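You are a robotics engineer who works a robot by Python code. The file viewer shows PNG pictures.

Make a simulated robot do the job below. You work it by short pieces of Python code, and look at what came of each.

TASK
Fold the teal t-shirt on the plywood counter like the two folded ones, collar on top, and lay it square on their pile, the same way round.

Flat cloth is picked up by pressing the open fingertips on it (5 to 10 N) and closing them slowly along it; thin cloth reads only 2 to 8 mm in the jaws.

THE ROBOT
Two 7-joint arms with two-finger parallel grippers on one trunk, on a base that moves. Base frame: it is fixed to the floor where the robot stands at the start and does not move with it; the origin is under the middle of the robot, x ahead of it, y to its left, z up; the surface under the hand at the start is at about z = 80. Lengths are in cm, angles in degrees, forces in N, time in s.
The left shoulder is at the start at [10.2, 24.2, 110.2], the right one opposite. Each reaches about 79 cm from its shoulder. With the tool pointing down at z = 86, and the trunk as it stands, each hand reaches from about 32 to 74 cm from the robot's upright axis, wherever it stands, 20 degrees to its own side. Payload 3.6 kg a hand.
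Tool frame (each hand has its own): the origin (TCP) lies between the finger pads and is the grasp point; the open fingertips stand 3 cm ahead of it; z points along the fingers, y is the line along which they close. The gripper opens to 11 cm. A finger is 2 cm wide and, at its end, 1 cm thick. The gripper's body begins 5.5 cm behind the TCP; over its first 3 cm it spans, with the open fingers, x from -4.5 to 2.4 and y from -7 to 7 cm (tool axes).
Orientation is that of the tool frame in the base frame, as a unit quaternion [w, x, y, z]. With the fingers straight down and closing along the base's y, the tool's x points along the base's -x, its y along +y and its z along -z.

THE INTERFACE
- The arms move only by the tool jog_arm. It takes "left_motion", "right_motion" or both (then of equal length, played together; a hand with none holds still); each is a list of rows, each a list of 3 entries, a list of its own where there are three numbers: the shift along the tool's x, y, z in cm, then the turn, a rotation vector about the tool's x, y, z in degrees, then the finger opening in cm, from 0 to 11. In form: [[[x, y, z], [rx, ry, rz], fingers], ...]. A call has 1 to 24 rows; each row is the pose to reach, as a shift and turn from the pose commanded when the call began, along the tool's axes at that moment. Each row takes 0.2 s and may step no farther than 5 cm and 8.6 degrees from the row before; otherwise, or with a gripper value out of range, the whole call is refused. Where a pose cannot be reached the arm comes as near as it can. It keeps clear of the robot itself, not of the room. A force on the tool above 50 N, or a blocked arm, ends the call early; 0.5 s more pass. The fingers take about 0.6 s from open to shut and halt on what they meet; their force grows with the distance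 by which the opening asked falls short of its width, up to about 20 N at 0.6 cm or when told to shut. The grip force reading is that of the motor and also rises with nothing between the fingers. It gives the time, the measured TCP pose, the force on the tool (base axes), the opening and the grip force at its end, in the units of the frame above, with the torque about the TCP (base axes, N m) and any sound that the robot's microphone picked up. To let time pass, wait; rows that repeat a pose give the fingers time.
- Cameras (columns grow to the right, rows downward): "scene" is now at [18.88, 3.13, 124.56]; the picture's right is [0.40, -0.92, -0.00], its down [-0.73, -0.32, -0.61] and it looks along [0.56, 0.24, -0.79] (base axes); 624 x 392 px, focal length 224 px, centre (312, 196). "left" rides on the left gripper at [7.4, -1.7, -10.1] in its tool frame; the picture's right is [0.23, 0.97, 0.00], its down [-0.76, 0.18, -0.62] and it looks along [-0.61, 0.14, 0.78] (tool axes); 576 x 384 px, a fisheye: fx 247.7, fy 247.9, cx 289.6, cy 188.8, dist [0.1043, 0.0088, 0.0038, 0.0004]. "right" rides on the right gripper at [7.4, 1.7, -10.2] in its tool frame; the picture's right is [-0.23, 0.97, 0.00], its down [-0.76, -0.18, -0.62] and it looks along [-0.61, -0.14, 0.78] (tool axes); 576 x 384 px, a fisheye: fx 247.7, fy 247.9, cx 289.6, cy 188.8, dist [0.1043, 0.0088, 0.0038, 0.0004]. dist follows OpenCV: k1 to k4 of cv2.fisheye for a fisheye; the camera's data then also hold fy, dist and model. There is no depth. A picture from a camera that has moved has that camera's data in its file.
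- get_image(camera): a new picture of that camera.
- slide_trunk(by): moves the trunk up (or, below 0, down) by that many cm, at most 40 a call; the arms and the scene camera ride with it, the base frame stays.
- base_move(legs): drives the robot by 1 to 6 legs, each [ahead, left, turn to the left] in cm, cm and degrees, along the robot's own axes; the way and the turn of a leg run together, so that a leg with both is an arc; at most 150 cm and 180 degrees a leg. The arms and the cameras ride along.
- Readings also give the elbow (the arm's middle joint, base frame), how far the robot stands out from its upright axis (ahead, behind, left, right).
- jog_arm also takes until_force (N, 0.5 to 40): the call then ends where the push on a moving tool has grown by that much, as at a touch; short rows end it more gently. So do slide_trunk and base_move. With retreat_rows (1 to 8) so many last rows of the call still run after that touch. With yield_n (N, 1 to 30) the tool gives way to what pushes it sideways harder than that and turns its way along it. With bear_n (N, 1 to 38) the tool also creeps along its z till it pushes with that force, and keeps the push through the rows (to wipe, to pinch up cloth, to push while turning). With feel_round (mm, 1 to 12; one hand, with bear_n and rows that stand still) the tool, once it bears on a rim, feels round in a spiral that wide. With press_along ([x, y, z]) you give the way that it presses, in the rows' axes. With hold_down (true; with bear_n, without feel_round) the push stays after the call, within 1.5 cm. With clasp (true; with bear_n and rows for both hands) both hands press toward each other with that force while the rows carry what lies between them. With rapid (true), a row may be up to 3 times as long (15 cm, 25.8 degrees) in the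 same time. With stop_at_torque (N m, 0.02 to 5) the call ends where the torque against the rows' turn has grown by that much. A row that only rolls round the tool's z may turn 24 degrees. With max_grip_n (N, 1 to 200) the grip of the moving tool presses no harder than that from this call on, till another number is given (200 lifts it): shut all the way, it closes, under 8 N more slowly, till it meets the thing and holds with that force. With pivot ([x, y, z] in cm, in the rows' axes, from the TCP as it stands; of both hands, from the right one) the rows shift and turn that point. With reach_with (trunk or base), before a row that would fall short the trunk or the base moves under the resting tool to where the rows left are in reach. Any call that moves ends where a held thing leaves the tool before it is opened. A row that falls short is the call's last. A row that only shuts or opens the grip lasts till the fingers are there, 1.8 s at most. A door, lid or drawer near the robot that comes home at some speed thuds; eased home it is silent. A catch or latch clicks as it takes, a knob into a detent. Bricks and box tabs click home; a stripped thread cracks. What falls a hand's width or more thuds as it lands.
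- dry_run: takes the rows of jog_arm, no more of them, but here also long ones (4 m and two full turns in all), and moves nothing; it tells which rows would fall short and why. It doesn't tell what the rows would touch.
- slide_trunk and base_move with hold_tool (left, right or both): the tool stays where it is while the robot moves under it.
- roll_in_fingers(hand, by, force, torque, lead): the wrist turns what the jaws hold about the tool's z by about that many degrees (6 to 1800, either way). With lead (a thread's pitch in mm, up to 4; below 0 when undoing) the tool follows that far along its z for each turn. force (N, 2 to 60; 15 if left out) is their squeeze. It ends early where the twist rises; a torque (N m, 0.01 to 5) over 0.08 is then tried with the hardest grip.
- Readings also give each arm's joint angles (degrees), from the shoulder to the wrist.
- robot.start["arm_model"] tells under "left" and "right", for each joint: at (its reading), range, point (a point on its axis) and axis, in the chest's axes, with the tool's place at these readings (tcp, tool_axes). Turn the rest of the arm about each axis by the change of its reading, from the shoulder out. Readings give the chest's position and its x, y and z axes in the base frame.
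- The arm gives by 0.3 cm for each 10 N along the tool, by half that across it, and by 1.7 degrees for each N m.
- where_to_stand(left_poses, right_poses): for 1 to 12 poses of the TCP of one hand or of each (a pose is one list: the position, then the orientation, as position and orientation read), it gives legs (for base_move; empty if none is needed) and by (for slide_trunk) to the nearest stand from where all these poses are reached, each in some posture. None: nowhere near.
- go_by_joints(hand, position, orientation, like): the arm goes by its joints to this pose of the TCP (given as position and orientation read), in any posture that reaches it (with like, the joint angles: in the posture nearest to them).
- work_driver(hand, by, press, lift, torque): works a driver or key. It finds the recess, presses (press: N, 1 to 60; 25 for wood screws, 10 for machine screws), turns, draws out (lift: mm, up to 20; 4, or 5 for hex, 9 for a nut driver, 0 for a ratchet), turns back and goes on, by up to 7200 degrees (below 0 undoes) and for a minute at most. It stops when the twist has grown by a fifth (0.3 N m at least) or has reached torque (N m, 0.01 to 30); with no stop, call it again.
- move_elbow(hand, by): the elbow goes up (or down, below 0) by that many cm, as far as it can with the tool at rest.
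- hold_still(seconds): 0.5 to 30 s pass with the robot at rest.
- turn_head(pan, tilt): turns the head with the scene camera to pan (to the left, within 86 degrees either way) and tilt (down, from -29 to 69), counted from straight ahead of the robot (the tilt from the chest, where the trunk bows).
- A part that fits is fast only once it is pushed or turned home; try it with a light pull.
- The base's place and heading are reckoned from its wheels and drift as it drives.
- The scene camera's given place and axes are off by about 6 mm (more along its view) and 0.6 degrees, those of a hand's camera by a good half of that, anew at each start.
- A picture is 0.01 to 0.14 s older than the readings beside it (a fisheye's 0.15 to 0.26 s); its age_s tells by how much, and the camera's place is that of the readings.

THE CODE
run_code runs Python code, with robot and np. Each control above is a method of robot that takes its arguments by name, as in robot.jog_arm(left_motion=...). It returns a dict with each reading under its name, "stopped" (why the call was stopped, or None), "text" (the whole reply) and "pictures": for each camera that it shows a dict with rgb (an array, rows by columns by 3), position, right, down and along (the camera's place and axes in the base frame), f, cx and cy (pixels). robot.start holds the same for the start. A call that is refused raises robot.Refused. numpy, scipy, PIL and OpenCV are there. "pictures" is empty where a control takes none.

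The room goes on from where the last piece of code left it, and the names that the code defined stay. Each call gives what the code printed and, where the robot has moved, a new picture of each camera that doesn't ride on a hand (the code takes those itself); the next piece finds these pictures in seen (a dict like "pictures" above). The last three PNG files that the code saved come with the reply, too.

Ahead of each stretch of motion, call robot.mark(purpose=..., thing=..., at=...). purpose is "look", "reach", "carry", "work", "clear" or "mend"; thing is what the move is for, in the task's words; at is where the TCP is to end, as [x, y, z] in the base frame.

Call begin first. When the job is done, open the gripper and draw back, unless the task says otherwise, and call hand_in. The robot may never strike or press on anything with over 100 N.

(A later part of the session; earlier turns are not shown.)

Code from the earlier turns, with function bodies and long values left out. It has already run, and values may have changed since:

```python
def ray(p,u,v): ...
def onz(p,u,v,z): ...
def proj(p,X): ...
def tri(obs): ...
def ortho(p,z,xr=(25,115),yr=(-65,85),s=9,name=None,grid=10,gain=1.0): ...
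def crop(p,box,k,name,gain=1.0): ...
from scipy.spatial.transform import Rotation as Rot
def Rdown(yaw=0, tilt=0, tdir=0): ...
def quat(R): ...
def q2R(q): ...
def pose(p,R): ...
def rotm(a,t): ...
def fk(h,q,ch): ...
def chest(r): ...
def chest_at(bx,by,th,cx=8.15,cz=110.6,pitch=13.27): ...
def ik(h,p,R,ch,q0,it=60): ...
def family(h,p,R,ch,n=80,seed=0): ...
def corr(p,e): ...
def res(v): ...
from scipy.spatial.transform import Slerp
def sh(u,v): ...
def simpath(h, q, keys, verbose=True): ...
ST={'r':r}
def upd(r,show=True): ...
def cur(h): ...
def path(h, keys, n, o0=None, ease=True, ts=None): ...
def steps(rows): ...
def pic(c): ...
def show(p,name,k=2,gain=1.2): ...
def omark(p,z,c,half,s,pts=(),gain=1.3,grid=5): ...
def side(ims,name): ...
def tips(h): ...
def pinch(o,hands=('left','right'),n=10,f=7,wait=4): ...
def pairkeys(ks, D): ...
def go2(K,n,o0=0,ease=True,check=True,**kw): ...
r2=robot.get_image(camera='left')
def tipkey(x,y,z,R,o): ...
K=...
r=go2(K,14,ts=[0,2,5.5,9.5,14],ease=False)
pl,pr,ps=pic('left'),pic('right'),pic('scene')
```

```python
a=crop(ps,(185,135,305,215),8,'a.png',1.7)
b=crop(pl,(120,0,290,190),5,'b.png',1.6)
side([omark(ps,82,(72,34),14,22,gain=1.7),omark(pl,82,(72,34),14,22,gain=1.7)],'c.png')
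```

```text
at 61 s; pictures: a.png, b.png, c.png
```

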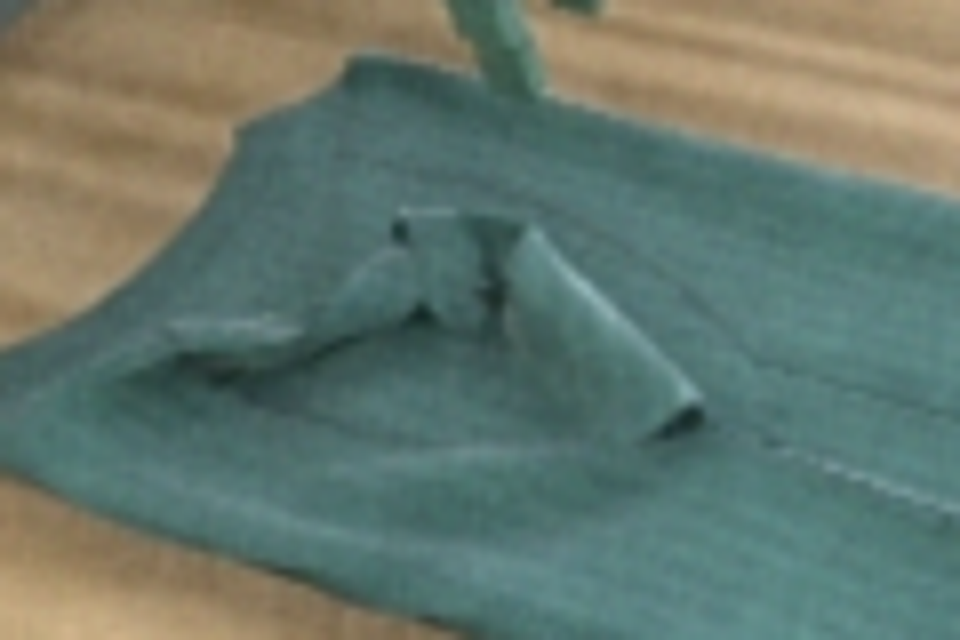

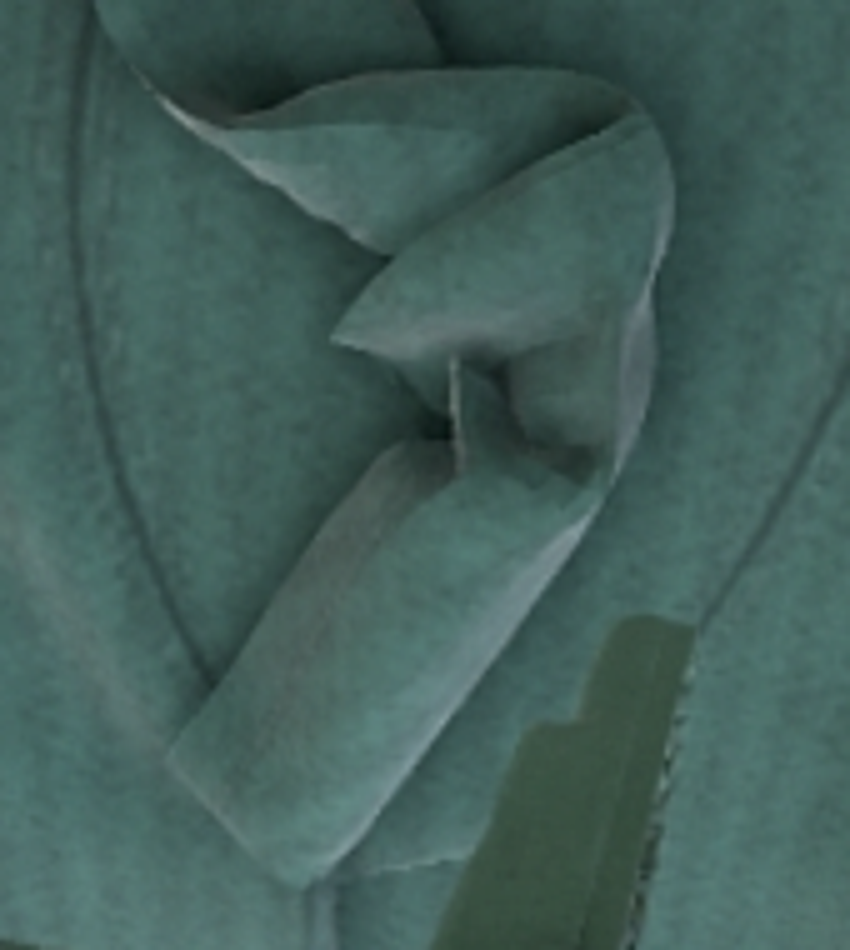

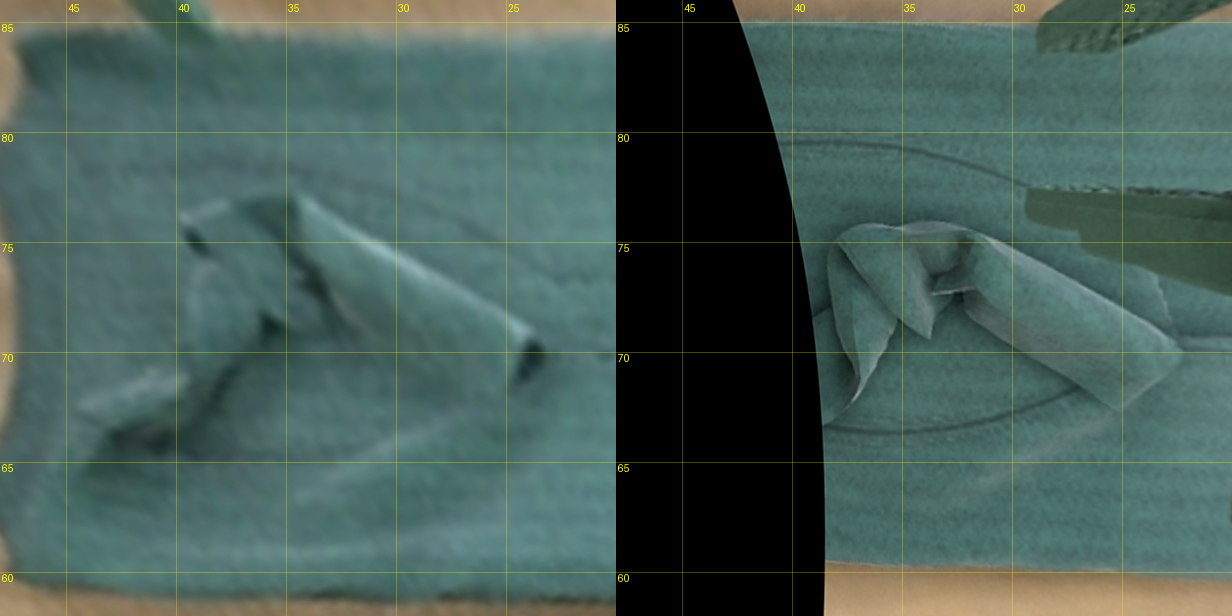

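```python
robot.mark(purpose='mend',thing='teal t-shirt sleeve',at=[70.9,34.6,84.3])
upd(robot.slide_trunk(by=-5))
K={'left':[tipkey(74,33.5,87,Rdown(-40,25,0),3.8),tipkey(70.9,34.6,84.4,Rdown(0,38,0),3.8)]}
r=go2(K,15,o0=3.5)
pl,ps=pic('left'),pic('scene');show(pl,'l.png',gain=1.5)
Rg=Rdown(0,38,0)
side([omark(pl,82.2,(72,34),12,26,[(72.3,34.6+s_) for s_ in (-1.9,1.9)],gain=1.7),omark(ps,82.2,(72,34),12,26,gain=1.7)],'c.png')
```

```text
t 62.3 stopped None base [15.19, -4.86, -0.0] out [67.0, 32.0, 52.0, 41.0] chest [23.27, -4.92, 111.57]
  left [77.96, 32.07, 88.16] F [-0.3, -0.4, -0.2] open 3.5 gf 0.1 el [47.61, 39.4, 102.6] q [77.5, 44.3, -53.6, 72.4, 102.4, -114.3, -32.5]
  right [70.93, -15.42, 87.16] F [-0.2, -0.3, 0.0] open 3.52 gf 0.2 el [55.02, -38.71, 113.1] q [108.1, 23.0, -107.3, 86.1, -110.2, 89.4, -54.6]
[(np.float64(1.0), np.float64(7.7))] every row is in reach
t 65.8 stopped None base [15.19, -4.86, -0.0] out [61.0, 32.0, 61.0, 41.0] chest [23.33, -4.92, 111.58]
  left [69.15, 34.6, 86.57] F [0.3, -0.3, -0.6] open 3.8 gf 0.0 el [32.4, 49.0, 104.3] q [47.2, 75.7, -45.6, 115.7, 67.5, -65.9, 62.1]
  right [70.99, -15.43, 87.03] F [-0.2, -0.2, -0.2] open 3.52 gf 0.1 el [55.02, -38.71, 113.1] q [108.0, 22.9, -107.3, 86.0, -110.2, 89.4, -54.6]
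at 66 s; pictures: scene, l.png, c.png
```

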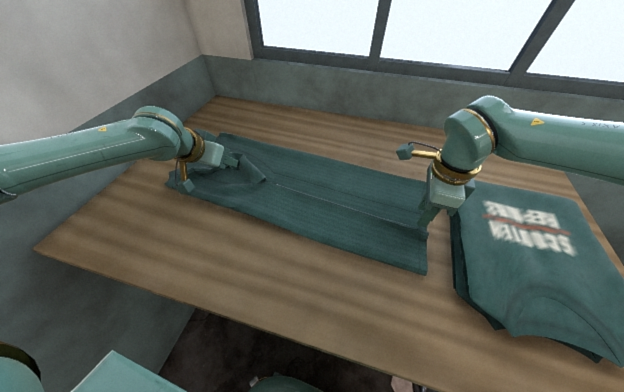

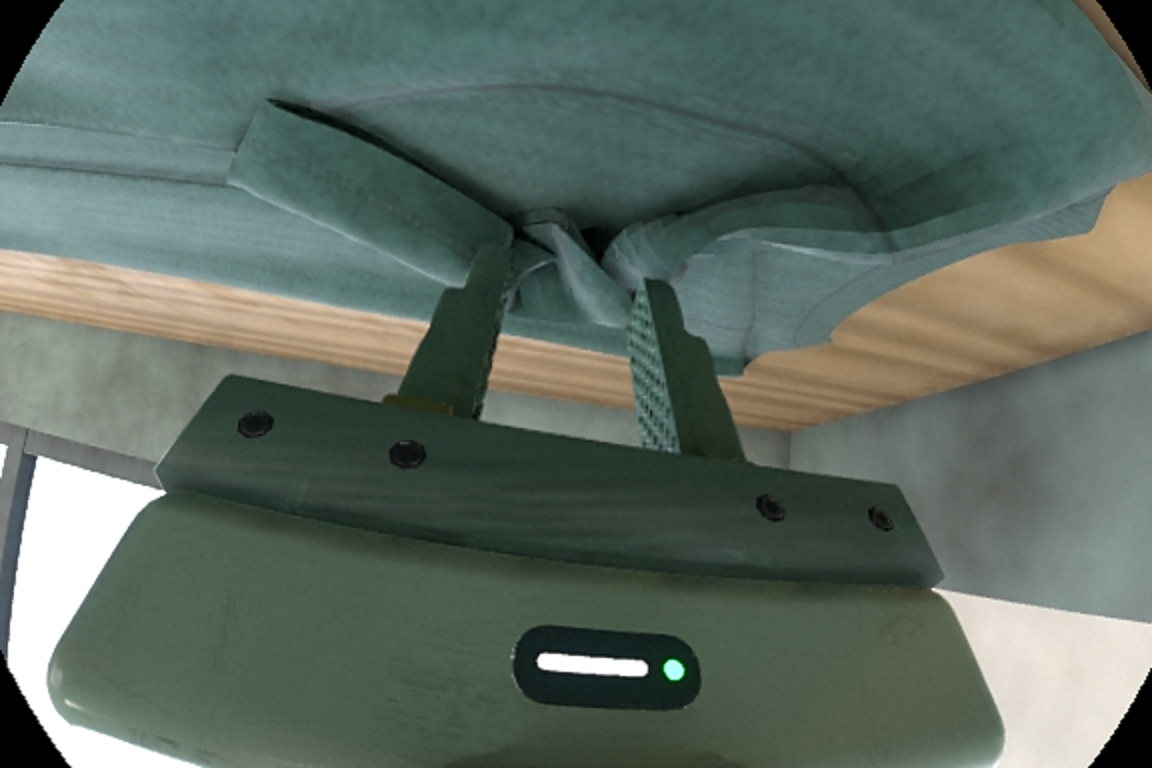

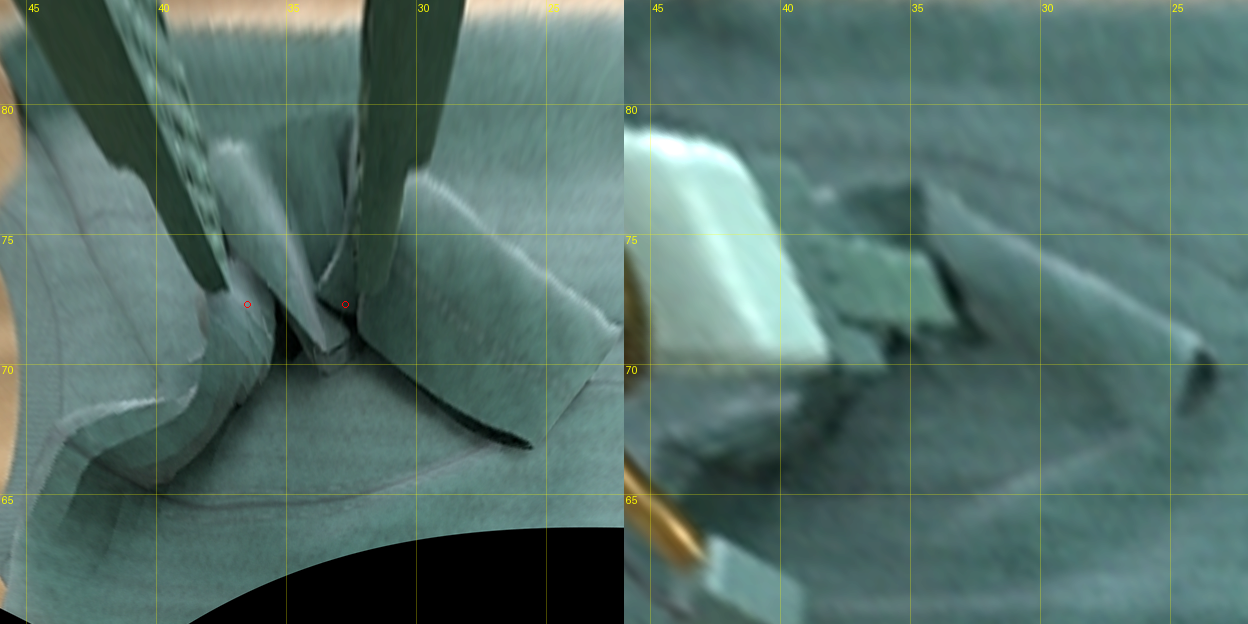

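```python
robot.mark(purpose='mend',thing='teal t-shirt sleeve',at=[70.4,34.0,84.2])
K={'left':[tipkey(71.4,34.0,83.2,Rg,2.6),tipkey(72.2,34.0,81.85,Rg,2.6),tipkey(72.2,34.0,81.85,Rg,0),tipkey(72.2,34.0,81.85,Rg,0)]}
r=go2(K,11,o0=3.8,ts=[0,3,6,10,11],ease=False)
pl=pic('left');show(pl,'l.png',gain=1.5)
```

```text
[(np.float64(0.7), np.float64(0.0))] every row is in reach
t 69.1 stopped None base [15.19, -4.86, -0.0] out [61.0, 32.0, 60.0, 41.0] chest [23.33, -4.92, 111.58]
  left [70.24, 33.96, 84.23] F [0.1, 0.1, -0.5] open 0.21 gf 20.0 el [33.4, 48.21, 102.39] q [46.3, 71.5, -46.5, 112.4, 63.7, -65.2, 61.8]
  right [70.99, -15.43, 87.03] F [-0.3, -0.2, -0.1] open 3.52 gf 0.0 el [55.02, -38.71, 113.1] q [108.0, 22.9, -107.3, 86.0, -110.2, 89.4, -54.6]
at 69 s; pictures: scene, l.png
```

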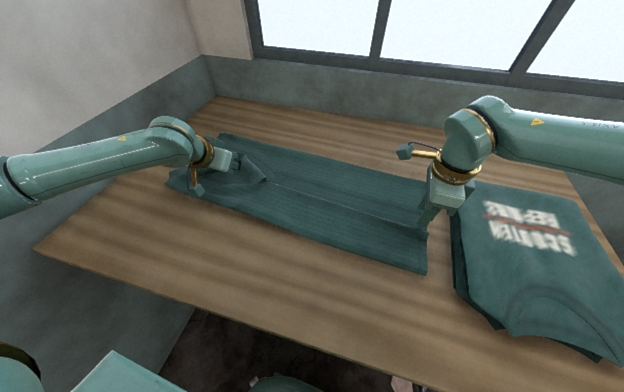

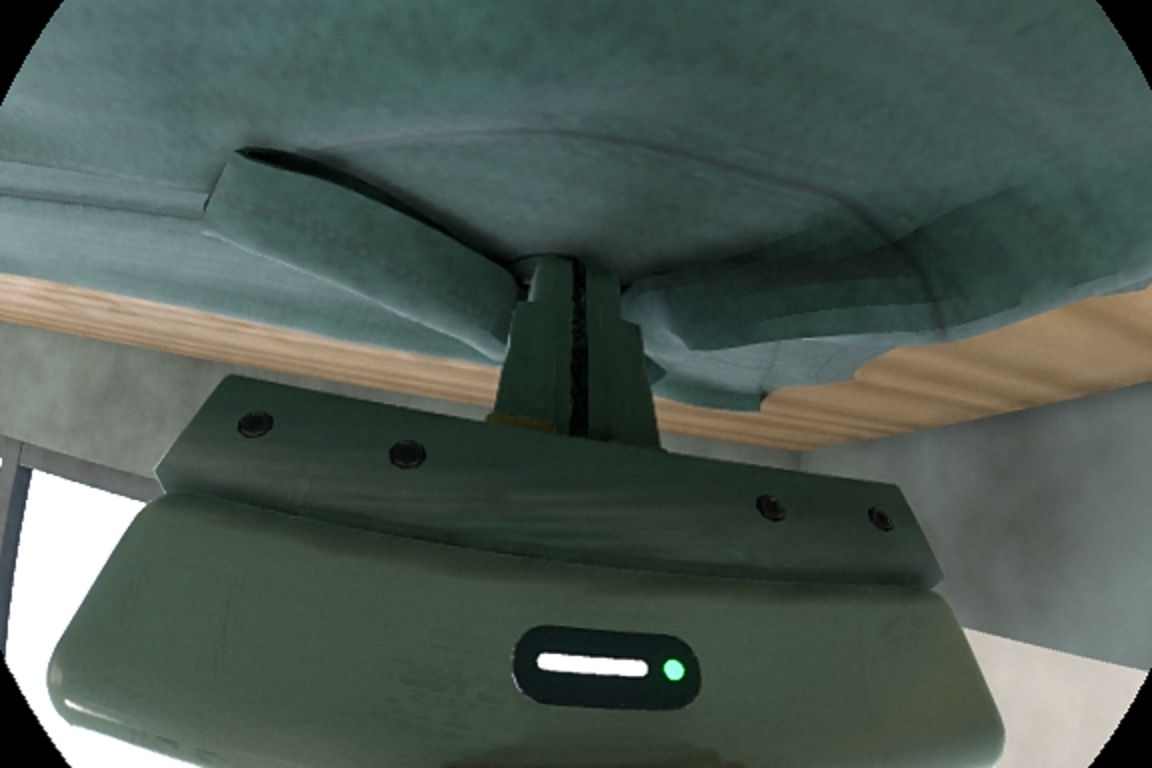

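```python
K={'left':[tipkey(73.8,34.1,85.2,Rdown(0,26,0),0),tipkey(77.5,34.2,86.0,Rdown(0,8,0),0),tipkey(79.6,34.3,83.8,Rdown(0,-2,0),0)]}
robot.mark(purpose='mend',thing='teal t-shirt sleeve',at=[float(v) for v in K['left'][-1][0]])
r=go2(K,11)
pl,ps=pic('left'),pic('scene');show(pl,'l.png',gain=1.5)
side([omark(pl,81.2,(72,34),18,17,gain=1.7),omark(ps,81.2,(72,34),18,17,gain=1.7)],'c.png')
```

```text
[(np.float64(1.6), np.float64(4.4))] every row is in reach
t 71.8 stopped None base [15.19, -4.86, -0.0] out [71.0, 32.0, 47.0, 41.0] chest [23.34, -4.93, 111.58]
  left [79.75, 34.32, 86.81] F [-0.6, -0.2, -0.1] open 0.21 gf 20.4 el [51.5, 34.81, 104.19] q [84.5, 34.2, -56.1, 46.5, 104.7, -121.3, 47.7]
  right [71.0, -15.43, 87.03] F [-0.1, -0.3, 0.2] open 3.52 gf 0.1 el [55.02, -38.71, 113.1] q [108.0, 22.9, -107.3, 86.0, -110.3, 89.4, -54.6]
at 72 s; pictures: scene, l.png, c.png
```

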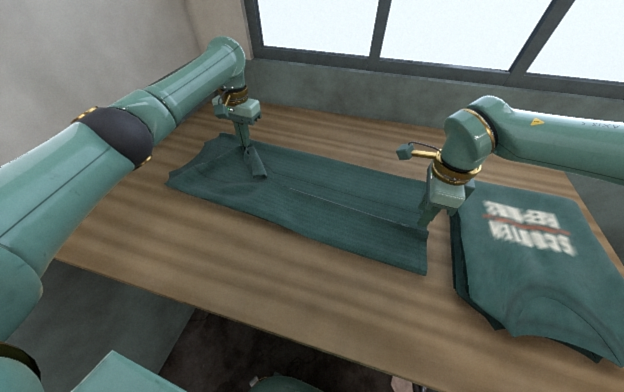

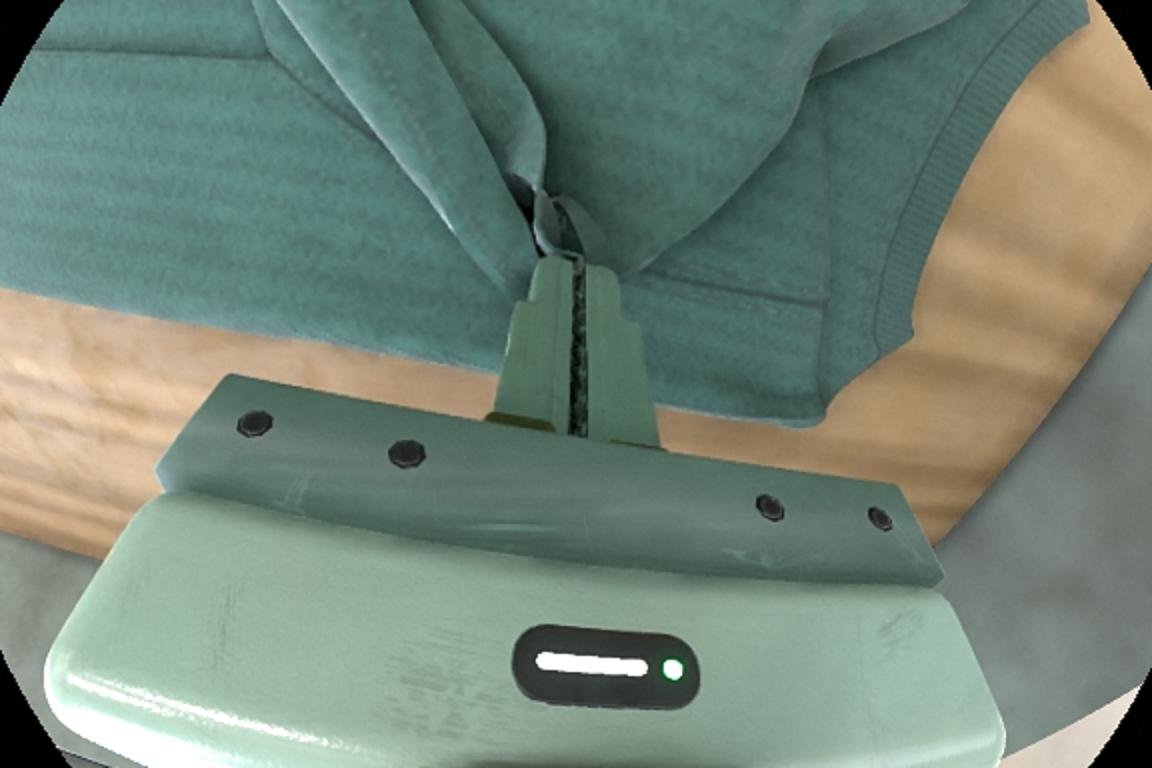

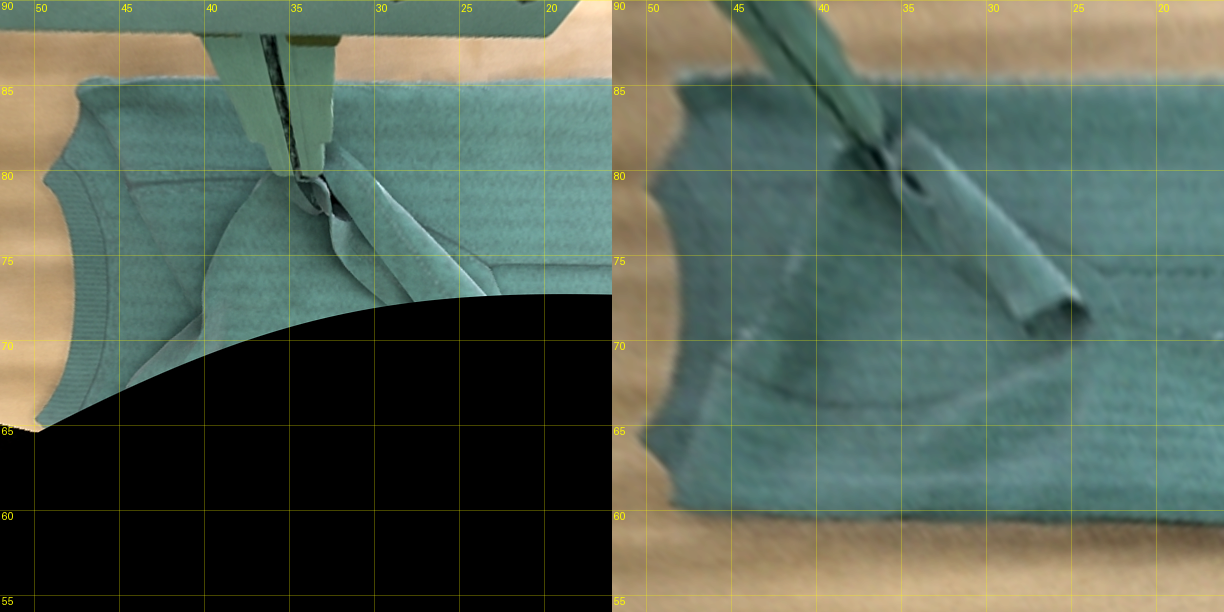

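```python
K={'left':[tipkey(81.2,34.2,82.8,Rdown(0,1,0),0),tipkey(81.4,34.0,82.9,Rdown(0,1,0),2.5),tipkey(81.6,33,89,Rdown(0,6,0),3.5)]}
robot.mark(purpose='mend',thing='teal t-shirt sleeve',at=[float(v) for v in K['left'][-1][0]])
r=go2(K,10,ts=[0,3,6,10],ease=False)
pl,ps=pic('left'),pic('scene');show(pl,'l.png',gain=1.5)
side([omark(pl,81.2,(72,34),18,17,gain=1.7),omark(ps,81.2,(72,34),18,17,gain=1.7)],'c.png')
```

```text
[(np.float64(2.3), np.float64(1.3))] every row is in reach
t 74.3 stopped None base [15.19, -4.86, -0.0] out [70.0, 32.0, 49.0, 41.0] chest [23.34, -4.92, 111.58]
  left [81.23, 33.04, 91.92] F [0.2, 0.3, -0.3] open 3.51 gf 0.1 el [50.9, 36.28, 105.51] q [86.5, 37.4, -54.3, 56.3, 104.3, -120.0, 52.8]
  right [71.0, -15.43, 87.01] F [0.0, -0.3, -0.2] open 3.52 gf 0.2 el [55.02, -38.71, 113.1] q [108.0, 22.9, -107.3, 86.0, -110.2, 89.4, -54.6]
at 74 s; pictures: scene, l.png, c.png
```

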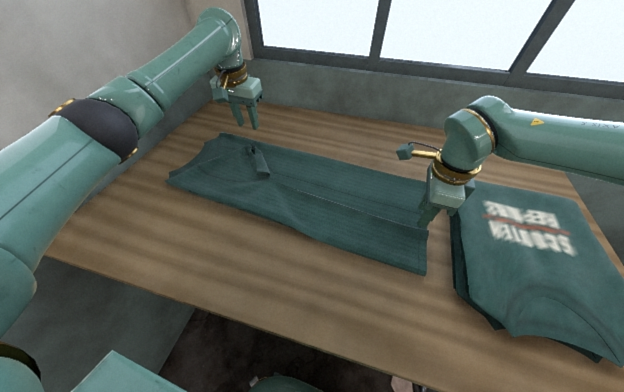

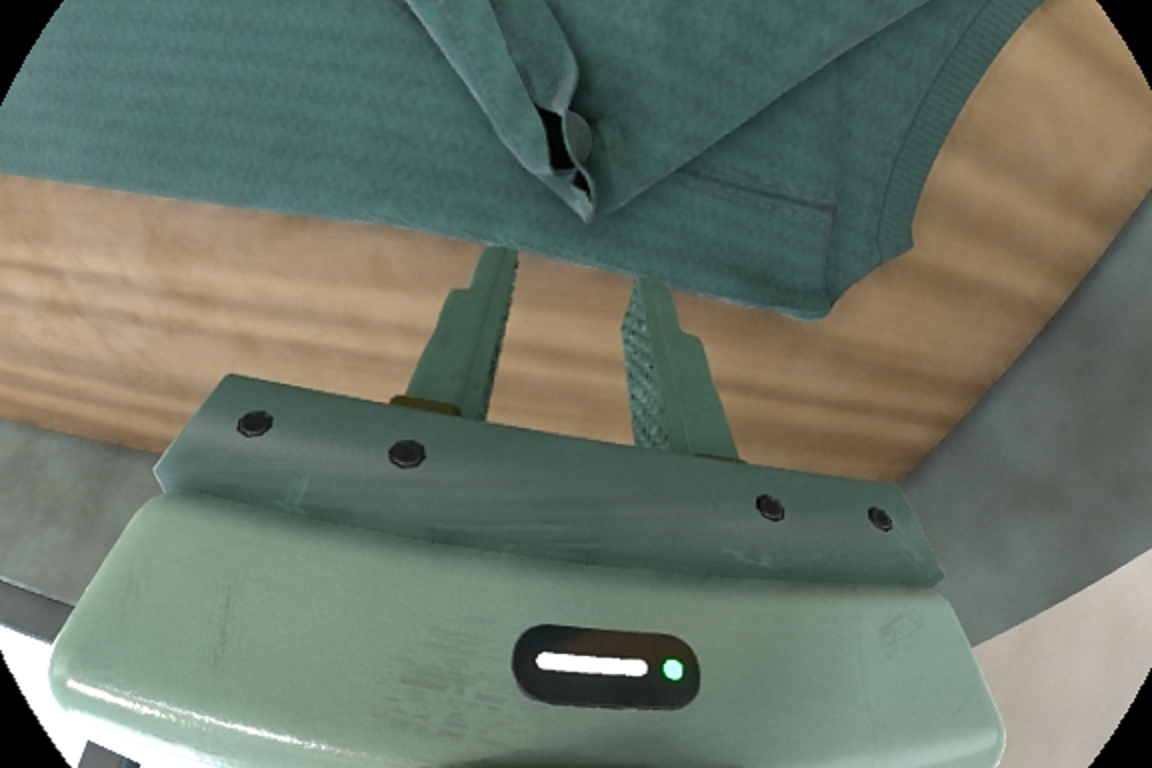

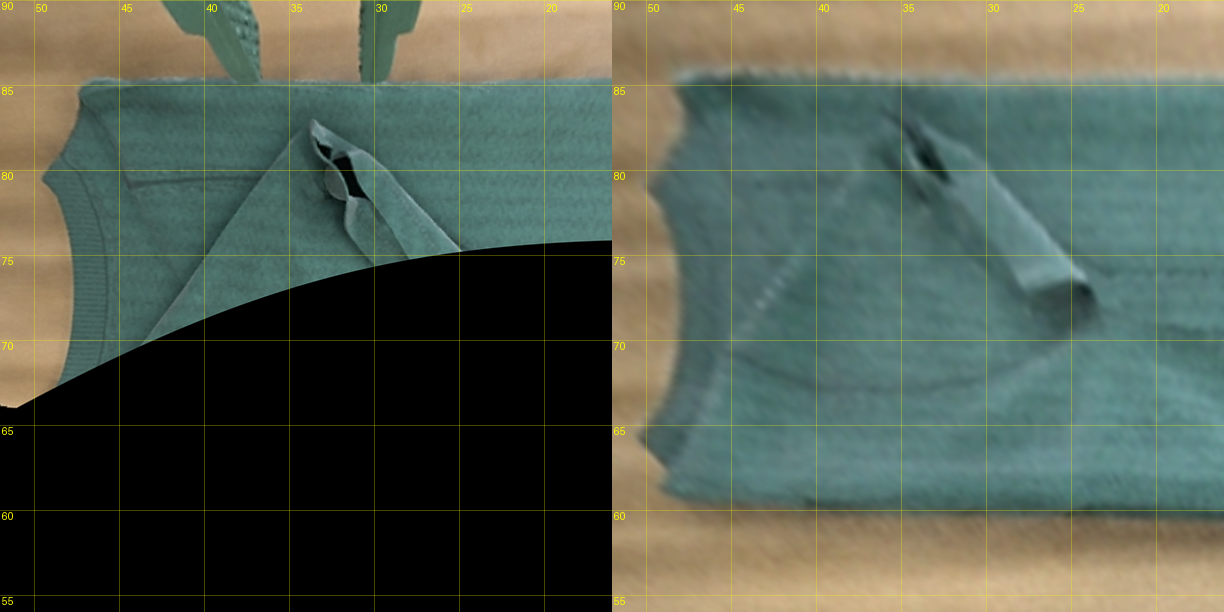

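```python
R0_=Rdown(0,0,0)
K={'left':[tipkey(75,34.3,85,R0_,3.5),tipkey(73.0,34.0,81.85,R0_,3.5),tipkey(74.5,28,81.85,R0_,3.5),tipkey(76.0,22.5,81.95,R0_,3.5),tipkey(72,17,89,R0_,3.5)]}
robot.mark(purpose='mend',thing='teal t-shirt sleeve',at=[float(v) for v in K['left'][-1][0]])
r=go2(K,20,o0=3.5,ts=[0,5,9,15,20,26])
pl,ps=pic('left'),pic('scene');show(pl,'l.png',gain=1.5)
ortho(ps,80.8,xr=(45,100),yr=(-55,60),s=11,name='s.png',gain=1.4)
```

```text
[(np.float64(2.7), np.float64(1.9))] every row is in reach
t 78.5 stopped None base [15.19, -4.86, -0.0] out [62.0, 32.0, 49.0, 41.0] chest [23.34, -4.93, 111.58]
  left [72.03, 16.94, 92.0] F [0.0, 0.0, -0.2] open 3.51 gf 0.1 el [51.1, 36.08, 105.71] q [88.4, 37.5, -68.9, 89.2, 123.8, -128.1, 94.3]
  right [70.97, -15.46, 87.04] F [-0.2, -0.5, -0.2] open 3.52 gf 0.0 el [55.02, -38.71, 113.1] q [108.0, 23.0, -107.3, 86.1, -110.3, 89.4, -54.6]
at 79 s; pictures: scene, l.png, s.png
```

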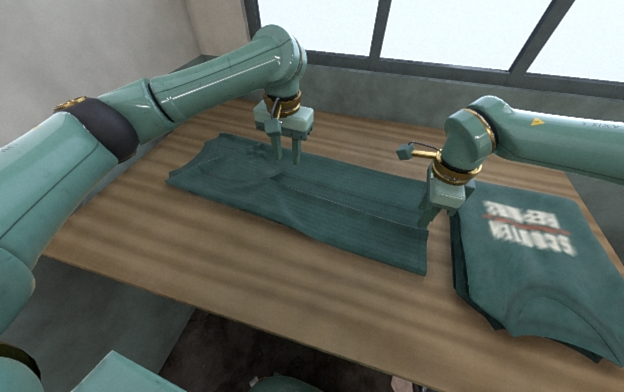

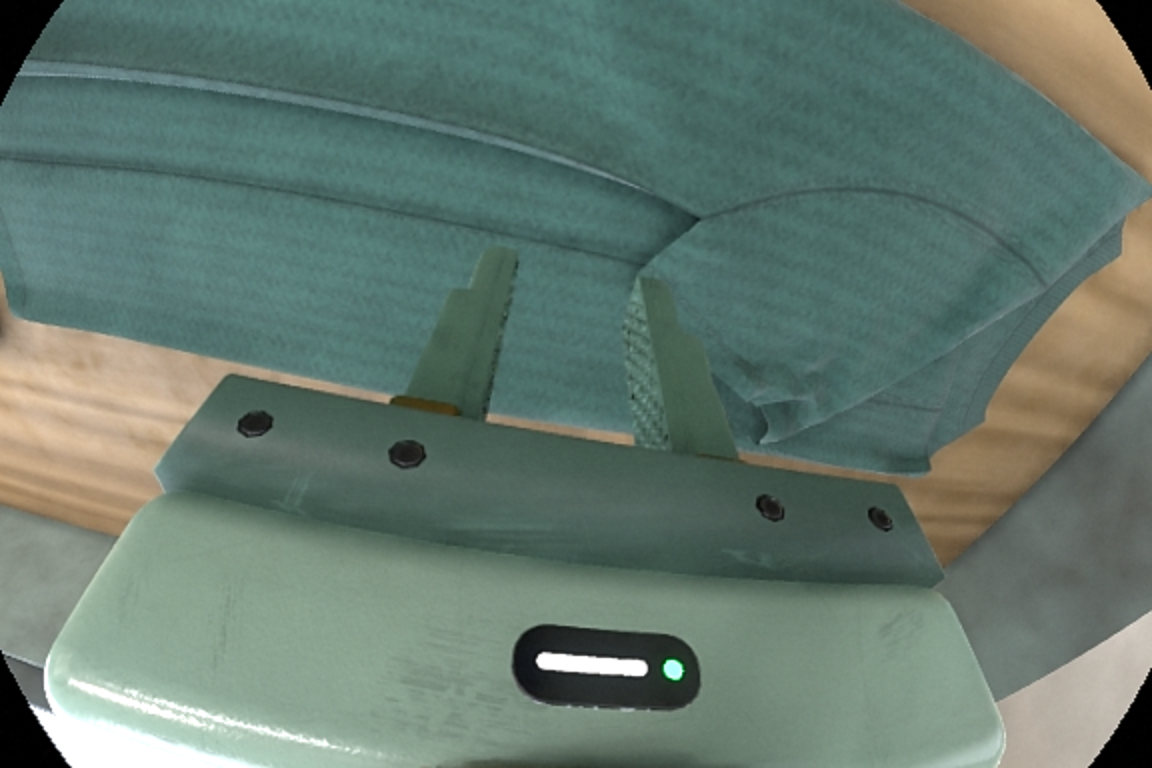

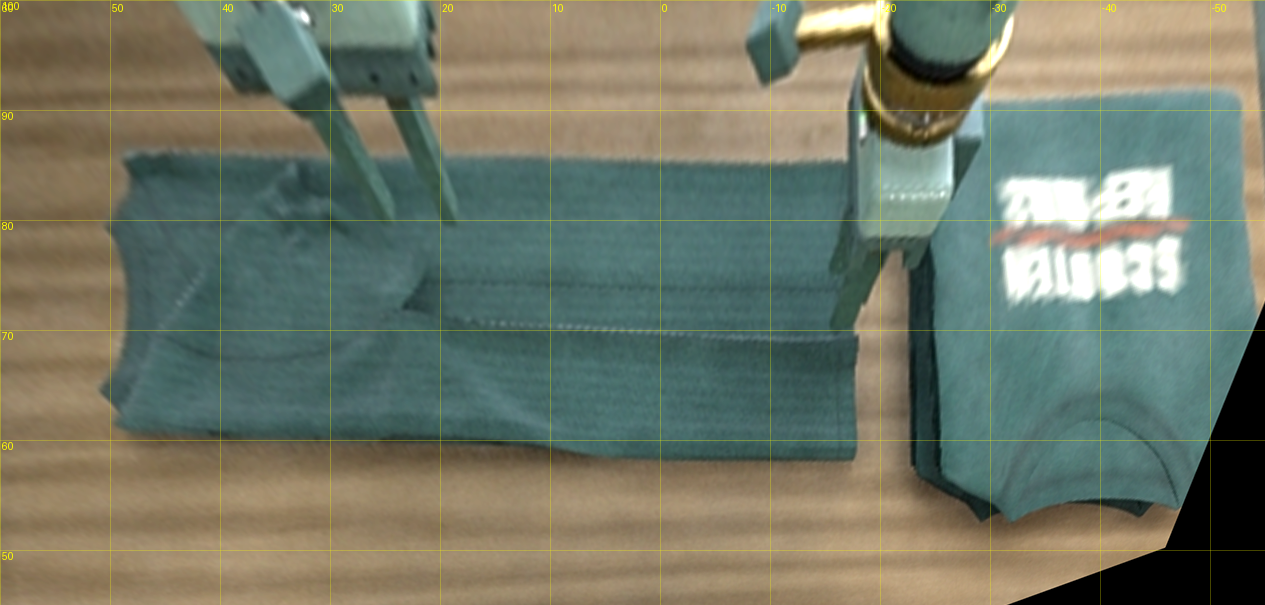

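```python
def segdist(a,b,c,d):
    t=np.linspace(0,1,15)[:,None];A=a+(b-a)*t;B=c+(d-c)*t;return np.linalg.norm(A[:,None]-B[None],axis=2).min()
def sim2(K,bs,q0=None,start=None):
    q={h:np.array(ST['r'][h+'_joint angles']) for h in K} if q0 is None else dict(q0)
    prev={h:cur(h) for h in K} if start is None else dict(start);pb=np.array(bs[0])
    for i in range(len(K['left'])):
        b=np.array(bs[min(i+1,len(bs)-1)]);me={h:0 for h in K};md=99;my=-99
        for t in np.linspace(0,1,9)[1:]:
            ch=chest_at(*((1-t)*pb+t*b));S={}
            for h in K:
                R=Slerp([0,1],Rot.from_matrix([prev[h][1],K[h][i][1]]))(t).as_matrix();p=(1-t)*prev[h][0]+t*K[h][i][0]
                q[h],e,el=ik(h,p,R,ch,q[h]);me[h]=max(me[h],e);pts=fk(h,q[h],ch)[2];S[h]=[pts[1],pts[3],pts[5],p]
            md=min(md,min(segdist(S['left'][a],S['left'][a+1],S['right'][c],S['right'][c+1]) for a in range(3) for c in range(3)));my=max(my,S['left'][1][1])
        print(i,'L',np.round(q['left']),round(me['left'],1),'R',np.round(q['right']),round(me['right'],1),'gap',round(md,1),'elY',round(my),'elz',round(S['left'][1][2]),round(S['right'][1][2]))
        prev={h:K[h][i][:2] for h in K};pb=b
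    return q,prev
cx=(8.15,111.58,12.7)
bn=(15.19,-4.86,0,*cx)
xn,xf=61.3,81.8
def two(y,z,tl=(0,0),tr=(0,0),o=0): return tipkey(xn,y,z,Rdown(0,*tl),o),tipkey(xf,y,z,Rdown(0,*tr),o)
for b in ((20,2,10),(21,4,12)):
    print(b)
    ks=[((*cur('left'),0),(*cur('right'),0)),two(-14.8,80.3),two(-21,110),two(-10,109),two(9,94,(15,-90),(12,0)),two(16.5,83,(25,-90),(18,0)),two(21,83.5,(10,-90),(24,10)),two(5,90,(0,0),(10,0)),two(-9,80.6)]
    K={'left':[k[0] for k in ks],'right':[k[1] for k in ks]}
    qq,pv=sim2(K,[bn,(*b,*cx)])
```

```text
(20, 2, 10)
0 L [  91.   17.  -74.   87.  123. -127.  103.] 0.0 R [ 113.   55. -113.  114. -117.   89.  -48.] 0.0 gap 32.3 elY 39 elz 106 114
1 L [  78.  -23.  -82.   65.   98. -115.  120.] 5.9 R [ 110.   40. -119.   83. -103.   79. -153.] 0.0 gap 16.4 elY 37 elz 100 113
2 L [135. -23. -79.  55. 140. -99. 114.] 12.2 R [ 158.   40. -141.   79.  -85.  102. -172.] 4.2 gap 16.7 elY 18 elz 127 130
3 L [ 138.  -23.  -91.   59.  164. -115.  111.] 10.7 R [ 143.   27. -123.   71.  -90.  111. -172.] 3.8 gap 12.9 elY 17 elz 127 128
4 L [114.  24. -95. 113. 127. -85. 102.] 0.0 R [ 124.    6. -116.   71.  -98.   85. -135.] 0.0 gap 13.9 elY 42 elz 117 121
5 L [ 93.  42. -94. 116. 110. -72.  81.] 0.0 R [ 110.   -8. -120.   58. -106.   74. -124.] 0.0 gap 16.3 elY 50 elz 107 113
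6 L [ 102.   41. -100.  117.  113.  -85.   91.] 0.0 R [ 109.  -13. -120.   55. -110.   70. -117.] 0.0 gap 12.7 elY 50 elz 110 113
7 L [ 115.    5. -101.  102.  128.  -93.  113.] 0.0 R [ 121.   13. -119.   77.  -99.   80. -133.] 0.0 gap 13.1 elY 48 elz 117 120
8 L [ 101.  -22. -106.   73.  120.  -90.  111.] 0.0 R [ 113.   30. -124.   80.  -96.   75. -147.] 0.0 gap 15.0 elY 31 elz 110 115
(21, 4, 12)
0 L [  92.   12.  -76.   86.  123. -127.  104.] 0.0 R [ 115.   63. -115.  119. -118.   90.  -49.] 0.0 gap 32.3 elY 40 elz 106 113
1 L [  75.  -23.  -80.   66.   94. -116.  123.] 9.9 R [ 112.   47. -121.   89. -105.   79. -152.] 0.0 gap 16.8 elY 37 elz 99 113
2 L [149. -23. -97.  67. 164. -80.  95.] 16.0 R [ 163.   46. -144.   85.  -88.  103. -172.] 3.7 gap 17.7 elY 21 elz 131 130
3 L [ 142.  -23.  -93.   63.  164. -105.  106.] 8.9 R [ 147.   34. -127.   77.  -89.  110. -172.] 3.7 gap 15.4 elY 20 elz 129 129
4 L [ 122.   17. -103.  111.  129.  -74.   98.] 0.0 R [ 127.   13. -119.   81.  -97.   82. -130.] 0.0 gap 14.2 elY 42 elz 121 123
5 L [ 103.   35. -107.  116.  110.  -61.   81.] 0.0 R [ 113.   -1. -122.   70. -107.   72. -116.] 0.0 gap 16.3 elY 51 elz 111 115
6 L [ 112.   33. -112.  117.  113.  -73.   90.] 0.0 R [ 113.   -6. -122.   68. -112.   68. -108.] 0.0 gap 12.7 elY 51 elz 115 115
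7 L [ 123.   -2. -107.   99.  132.  -83.  107.] 0.0 R [ 124.   19. -122.   86.  -99.   77. -129.] 0.0 gap 13.1 elY 48 elz 121 121
8 L [  92.  -23.  -97.   71.  112. -100.  116.] 1.8 R [ 116.   37. -128.   87.  -96.   73. -145.] 0.0 gap 15.4 elY 30 elz 106 116
at 79 s; pictures: none, as the robot has not moved
```

```python
xn,xf=61.3,81.6
for b in ((22,7,0),(22,6,5),(23,6,4)):
    print(b)
    ks=[two(-14.8,80.3,(0,0),(6,0)),two(-21,110,(8,-90),(10,0)),two(-11,110,(8,-90),(10,0)),two(-11,110,(8,-90),(10,0)),two(9,94,(15,-90),(10,0)),two(16.5,83,(25,-90),(12,0)),two(21,83.5,(10,-90),(18,15)),two(5,90,(0,0),(10,0)),two(-9,80.6)]
    K={'left':[k[0] for k in ks],'right':[k[1] for k in ks]}
    qq,pv=sim2(K,[bn,bn,bn,bn,(*b,*cx)])
print(robot.where_to_stand(left_poses=[pose([61.3,-9,83.5],R0_),pose([61.3,18,86],R0_)],right_poses=[pose([81.6,-9,83.5],R0_),pose(two(17,83,(0,0),(15,0))[1][0],Rdown(0,15,0))])['text'])
```

```text
(22, 7, 0)
0 L [  82.   -6.  -82.   78.  107. -117.  120.] 0.0 R [ 103.    8. -113.   51. -102.   80. -161.] 0.0 gap 11.1 elY 34 elz 101 110
1 L [ 119.  -18.  -68.   56.  145. -133.  127.] 0.0 R [ 140.   16. -124.   58.  -85.   96. -172.] 2.3 gap 10.1 elY 13 elz 120 128
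2 L [ 117.    2.  -69.   80.  152. -133.  132.] 0.0 R [ 136.    1. -123.   45.  -83.  100. -172.] 2.1 gap 10.3 elY 18 elz 120 127
3 L [ 121.  -18.  -69.   68.  147. -128.  137.] 0.0 R [ 144.   26. -119.   77.  -91.  101. -169.] 0.9 gap 11.1 elY 19 elz 121 129
4 L [  88.   25.  -67.  123.  126. -118.  135.] 0.0 R [ 123.   -0. -114.   69.  -95.   85. -142.] 0.0 gap 13.3 elY 42 elz 105 121
5 L [  54.   43.  -52.  130.  105. -105.  105.] 0.0 R [ 108.  -15. -118.   52. -100.   78. -136.] 0.0 gap 17.0 elY 51 elz 94 113
6 L [  66.   45.  -62.  130.  113. -119.  117.] 0.0 R [ 108.  -19. -117.   51. -103.   71. -129.] 0.0 gap 14.6 elY 51 elz 98 112
7 L [  93.    9.  -79.  110.  129. -127.  144.] 0.0 R [ 121.    6. -117.   76.  -97.   79. -138.] 0.0 gap 13.9 elY 49 elz 106 120
8 L [  78.  -16.  -82.   78.  106. -123.  133.] 0.0 R [ 112.   22. -123.   76.  -95.   76. -154.] 0.0 gap 14.1 elY 32 elz 99 114
(22, 6, 5)
0 L [  82.   -6.  -82.   78.  107. -117.  120.] 0.0 R [ 103.    8. -113.   51. -102.   80. -161.] 0.0 gap 11.1 elY 34 elz 101 110
1 L [ 119.  -18.  -68.   56.  145. -133.  127.] 0.0 R [ 140.   16. -124.   58.  -85.   96. -172.] 2.3 gap 10.1 elY 13 elz 120 128
2 L [ 117.    2.  -69.   80.  152. -133.  132.] 0.0 R [ 136.    1. -123.   45.  -83.  100. -172.] 2.1 gap 10.3 elY 18 elz 120 127
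3 L [ 122.  -23.  -68.   64.  146. -129.  133.] 0.0 R [ 147.   33. -121.   84.  -93.  102. -165.] 0.8 gap 11.2 elY 19 elz 121 129
4 L [  88.   20.  -67.  119.  127. -120.  131.] 0.0 R [ 125.    6. -115.   75.  -96.   85. -137.] 0.0 gap 14.0 elY 42 elz 105 122
5 L [  56.   37.  -53.  125.  107. -109.  102.] 0.0 R [ 110.   -8. -118.   60. -101.   77. -130.] 0.0 gap 17.3 elY 49 elz 93 114
6 L [  68.   39.  -63.  126.  114. -121.  115.] 0.0 R [ 109.  -12. -117.   58. -105.   71. -122.] 0.0 gap 14.8 elY 50 elz 97 113
7 L [  93.    5.  -79.  106.  129. -128.  140.] 0.0 R [ 122.   13. -118.   82.  -99.   79. -133.] 0.0 gap 14.5 elY 49 elz 106 120
8 L [  78.  -21.  -82.   74.  105. -122.  128.] 0.0 R [ 114.   29. -124.   83.  -96.   74. -149.] 0.0 gap 14.8 elY 32 elz 100 115
(23, 6, 4)
0 L [  82.   -6.  -82.   78.  107. -117.  120.] 0.0 R [ 103.    8. -113.   51. -102.   80. -161.] 0.0 gap 11.1 elY 34 elz 101 110
1 L [ 119.  -18.  -68.   56.  145. -133.  127.] 0.0 R [ 140.   16. -124.   58.  -85.   96. -172.] 2.3 gap 10.1 elY 13 elz 120 128
2 L [ 117.    2.  -69.   80.  152. -133.  132.] 0.0 R [ 136.    1. -123.   45.  -83.  100. -172.] 2.1 gap 10.3 elY 18 elz 120 127
3 L [ 122.  -21.  -68.   68.  147. -128.  136.] 0.0 R [ 147.   32. -120.   85.  -93.  101. -164.] 0.8 gap 11.3 elY 19 elz 121 129
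4 L [  88.   21.  -68.  122.  127. -119.  134.] 0.0 R [ 125.    6. -115.   77.  -96.   84. -135.] 0.0 gap 14.1 elY 42 elz 105 122
5 L [  55.   39.  -53.  128.  106. -108.  104.] 0.0 R [ 110.   -9. -118.   61. -102.   76. -128.] 0.0 gap 17.3 elY 50 elz 93 114
6 L [  67.   41.  -63.  129.  114. -121.  116.] 0.0 R [ 110.  -13. -117.   60. -105.   71. -121.] 0.0 gap 14.8 elY 51 elz 98 114
7 L [  93.    6.  -80.  109.  129. -127.  143.] 0.0 R [ 122.   12. -118.   84.  -99.   79. -131.] 0.0 gap 14.6 elY 49 elz 106 120
8 L [  78.  -19.  -83.   77.  106. -123.  131.] 0.0 R [ 114.   29. -124.   84.  -97.   74. -147.] 0.0 gap 14.9 elY 32 elz 99 115
legs: [[15.0, 0.0, 0.0], [0.0, 0.0, 30.0]]
by: 10.0
at 79 s; pictures: scene
```

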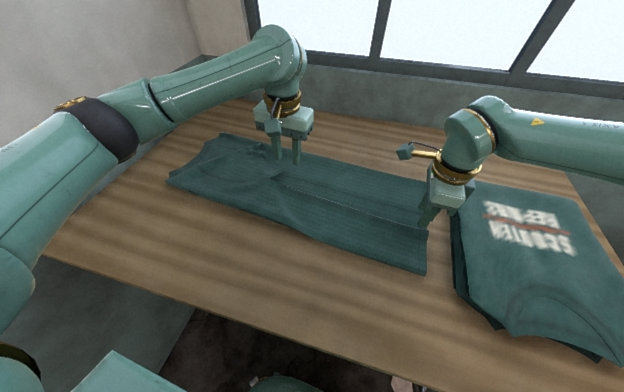

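```python
def two(y,z,tl=(0,0),tr=(0,0),o=0,dy=0): return tipkey(xn,y,z,Rdown(0,*tl),o),tipkey(xf,y+dy,z,Rdown(-180,*tr),o)
def KK(ks): return {'left':[k[0] for k in ks],'right':[k[1] for k in ks]}
Kapp={'left':[tipkey(64,-4,87,Rdown(0,4,0),4),tipkey(xn,-14.8,83,Rdown(0,6,0),4)],'right':[tipkey(78,-15.5,85.5,Rdown(-150,4,0),4),tipkey(xf,-14.8,83,Rdown(-180,6,0),4)]}
go2(Kapp,16,o0=3.5,check='dry')
K2=KK([two(-14.8,80.3,(6,0),(6,0)),two(-19,96,(8,0),(8,0)),two(-21,110,(12,0),(10,0)),two(-11,110,(12,0),(10,0))])
Kall={h:Kapp[h]+K2[h] for h in Kapp}
go2(Kall,24,o0=3.5,check='dry')
K3=KK([two(-11,110,(12,0),(10,0)),two(9,94,(15,-60),(10,0)),two(16.5,83,(25,-80),(12,0)),two(21,83.5,(10,-80),(18,15)),two(5,90,(0,0),(10,0)),two(-9,80.6)])
qq,pv=sim2({h:Kall[h]+K3[h] for h in Kall},[bn]*7+[(23,6,4,*cx)])
```

```text
[(np.float64(2.7), np.float64(0.5)), (np.float64(1.1), np.float64(6.9))] every row is in reach
[(np.float64(6.2), np.float64(1.3)), (np.float64(6.2), np.float64(8.6))] every row is in reach
0 L [  90.   14.  -79.   98.  117. -122.  123.] 0.0 R [ 105.   17. -102.   68. -114.   93.   -7.] 0.0 gap 17.9 elY 35 elz 105 112
1 L [  86.   -5.  -83.   84.  106. -118.  126.] 0.0 R [ 100.   11. -100.   53. -117.   91.   16.] 0.0 gap 12.4 elY 23 elz 103 109
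2 L [  83.   -5.  -84.   83.  102. -116.  124.] 0.0 R [  97.   10. -100.   51. -117.   88.   17.] 0.0 gap 12.3 elY 14 elz 101 108
3 L [ 103.  -14.  -78.   76.  124. -126.  132.] 0.0 R [ 114.   18.  -99.   61. -114.  102.   10.] 0.0 gap 11.9 elY 13 elz 112 117
4 L [ 123.  -20.  -72.   59.  140. -136.  132.] 0.0 R [ 129.   15. -102.   49. -112.  116.   -5.] 0.0 gap 9.6 elY 9 elz 122 124
5 L [ 122.   -0.  -74.   85.  147. -135.  138.] 0.0 R [ 127.   -2. -102.   33. -111.  118.   -5.] 0.0 gap 9.8 elY 16 elz 122 124
6 L [ 137.  -23.  -82.   68.  149. -118.  130.] 0.0 R [ 134.   36. -100.   85. -113.  117.   13.] 0.0 gap 11.5 elY 18 elz 127 125
7 L [106.  24. -85. 127. 117. -98. 129.] 0.0 R [ 113.    9.  -97.   77. -120.  101.   40.] 0.0 gap 16.0 elY 43 elz 113 116
8 L [ 79.  48. -82. 132.  96. -81. 101.] 0.0 R [ 100.   -6. -100.   61. -126.   91.   46.] 0.0 gap 19.1 elY 53 elz 102 109
9 L [ 89.  46. -88. 130. 107. -96. 110.] 0.0 R [  99.  -10.  -99.   60. -130.   86.   52.] 0.0 gap 15.3 elY 53 elz 106 109
10 L [ 107.    7.  -92.  109.  127. -106.  131.] 0.0 R [ 109.   16.  -99.   84. -122.   97.   43.] 0.0 gap 15.0 elY 51 elz 113 114
11 L [  93.  -19.  -97.   77.  113. -101.  125.] 0.0 R [ 100.   33. -102.   84. -118.   91.   28.] 0.0 gap 15.2 elY 32 elz 106 109
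at 79 s; pictures: scene
```

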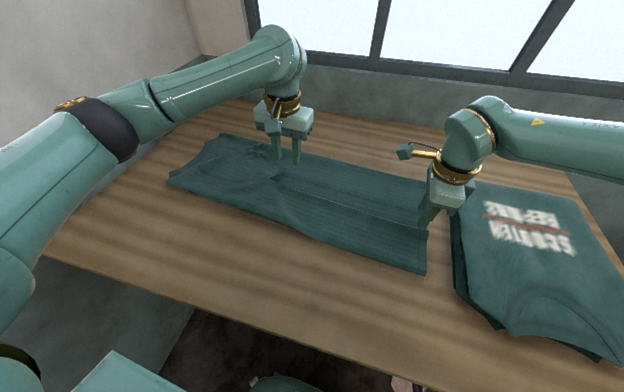

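```python
robot.mark(purpose='reach',thing='teal t-shirt',at=[61.0,-14.8,83.4])
r=go2(Kapp,16,o0=3.5)
pl,pr,ps=pic('left'),pic('right'),pic('scene')
side([omark(pl,80.5,(63,-12),14,22,tips('left')),omark(pr,80.5,(79,-12),14,22,tips('right'))],'a.png');show(pr,'r.png')
```

```text
[(np.float64(2.7), np.float64(0.5)), (np.float64(1.1), np.float64(6.9))] every row is in reach
t 82.2 stopped None base [15.19, -4.86, -0.0] out [75.0, 32.0, 30.0, 34.0] chest [23.32, -4.93, 111.63]
  left [60.86, -14.8, 86.13] F [0.2, 0.0, -0.2] open 4.11 gf 0.1 el [54.8, 13.91, 102.61] q [85.8, -4.5, -83.0, 85.2, 106.3, -118.0, 126.8]
  right [81.29, -14.79, 85.98] F [-0.6, -0.4, -0.2] open 3.82 gf 0.1 el [56.41, -31.9, 109.5] q [100.3, 10.5, -99.8, 53.3, -116.7, 90.8, 16.6]
at 82 s; pictures: scene, a.png, r.png
```

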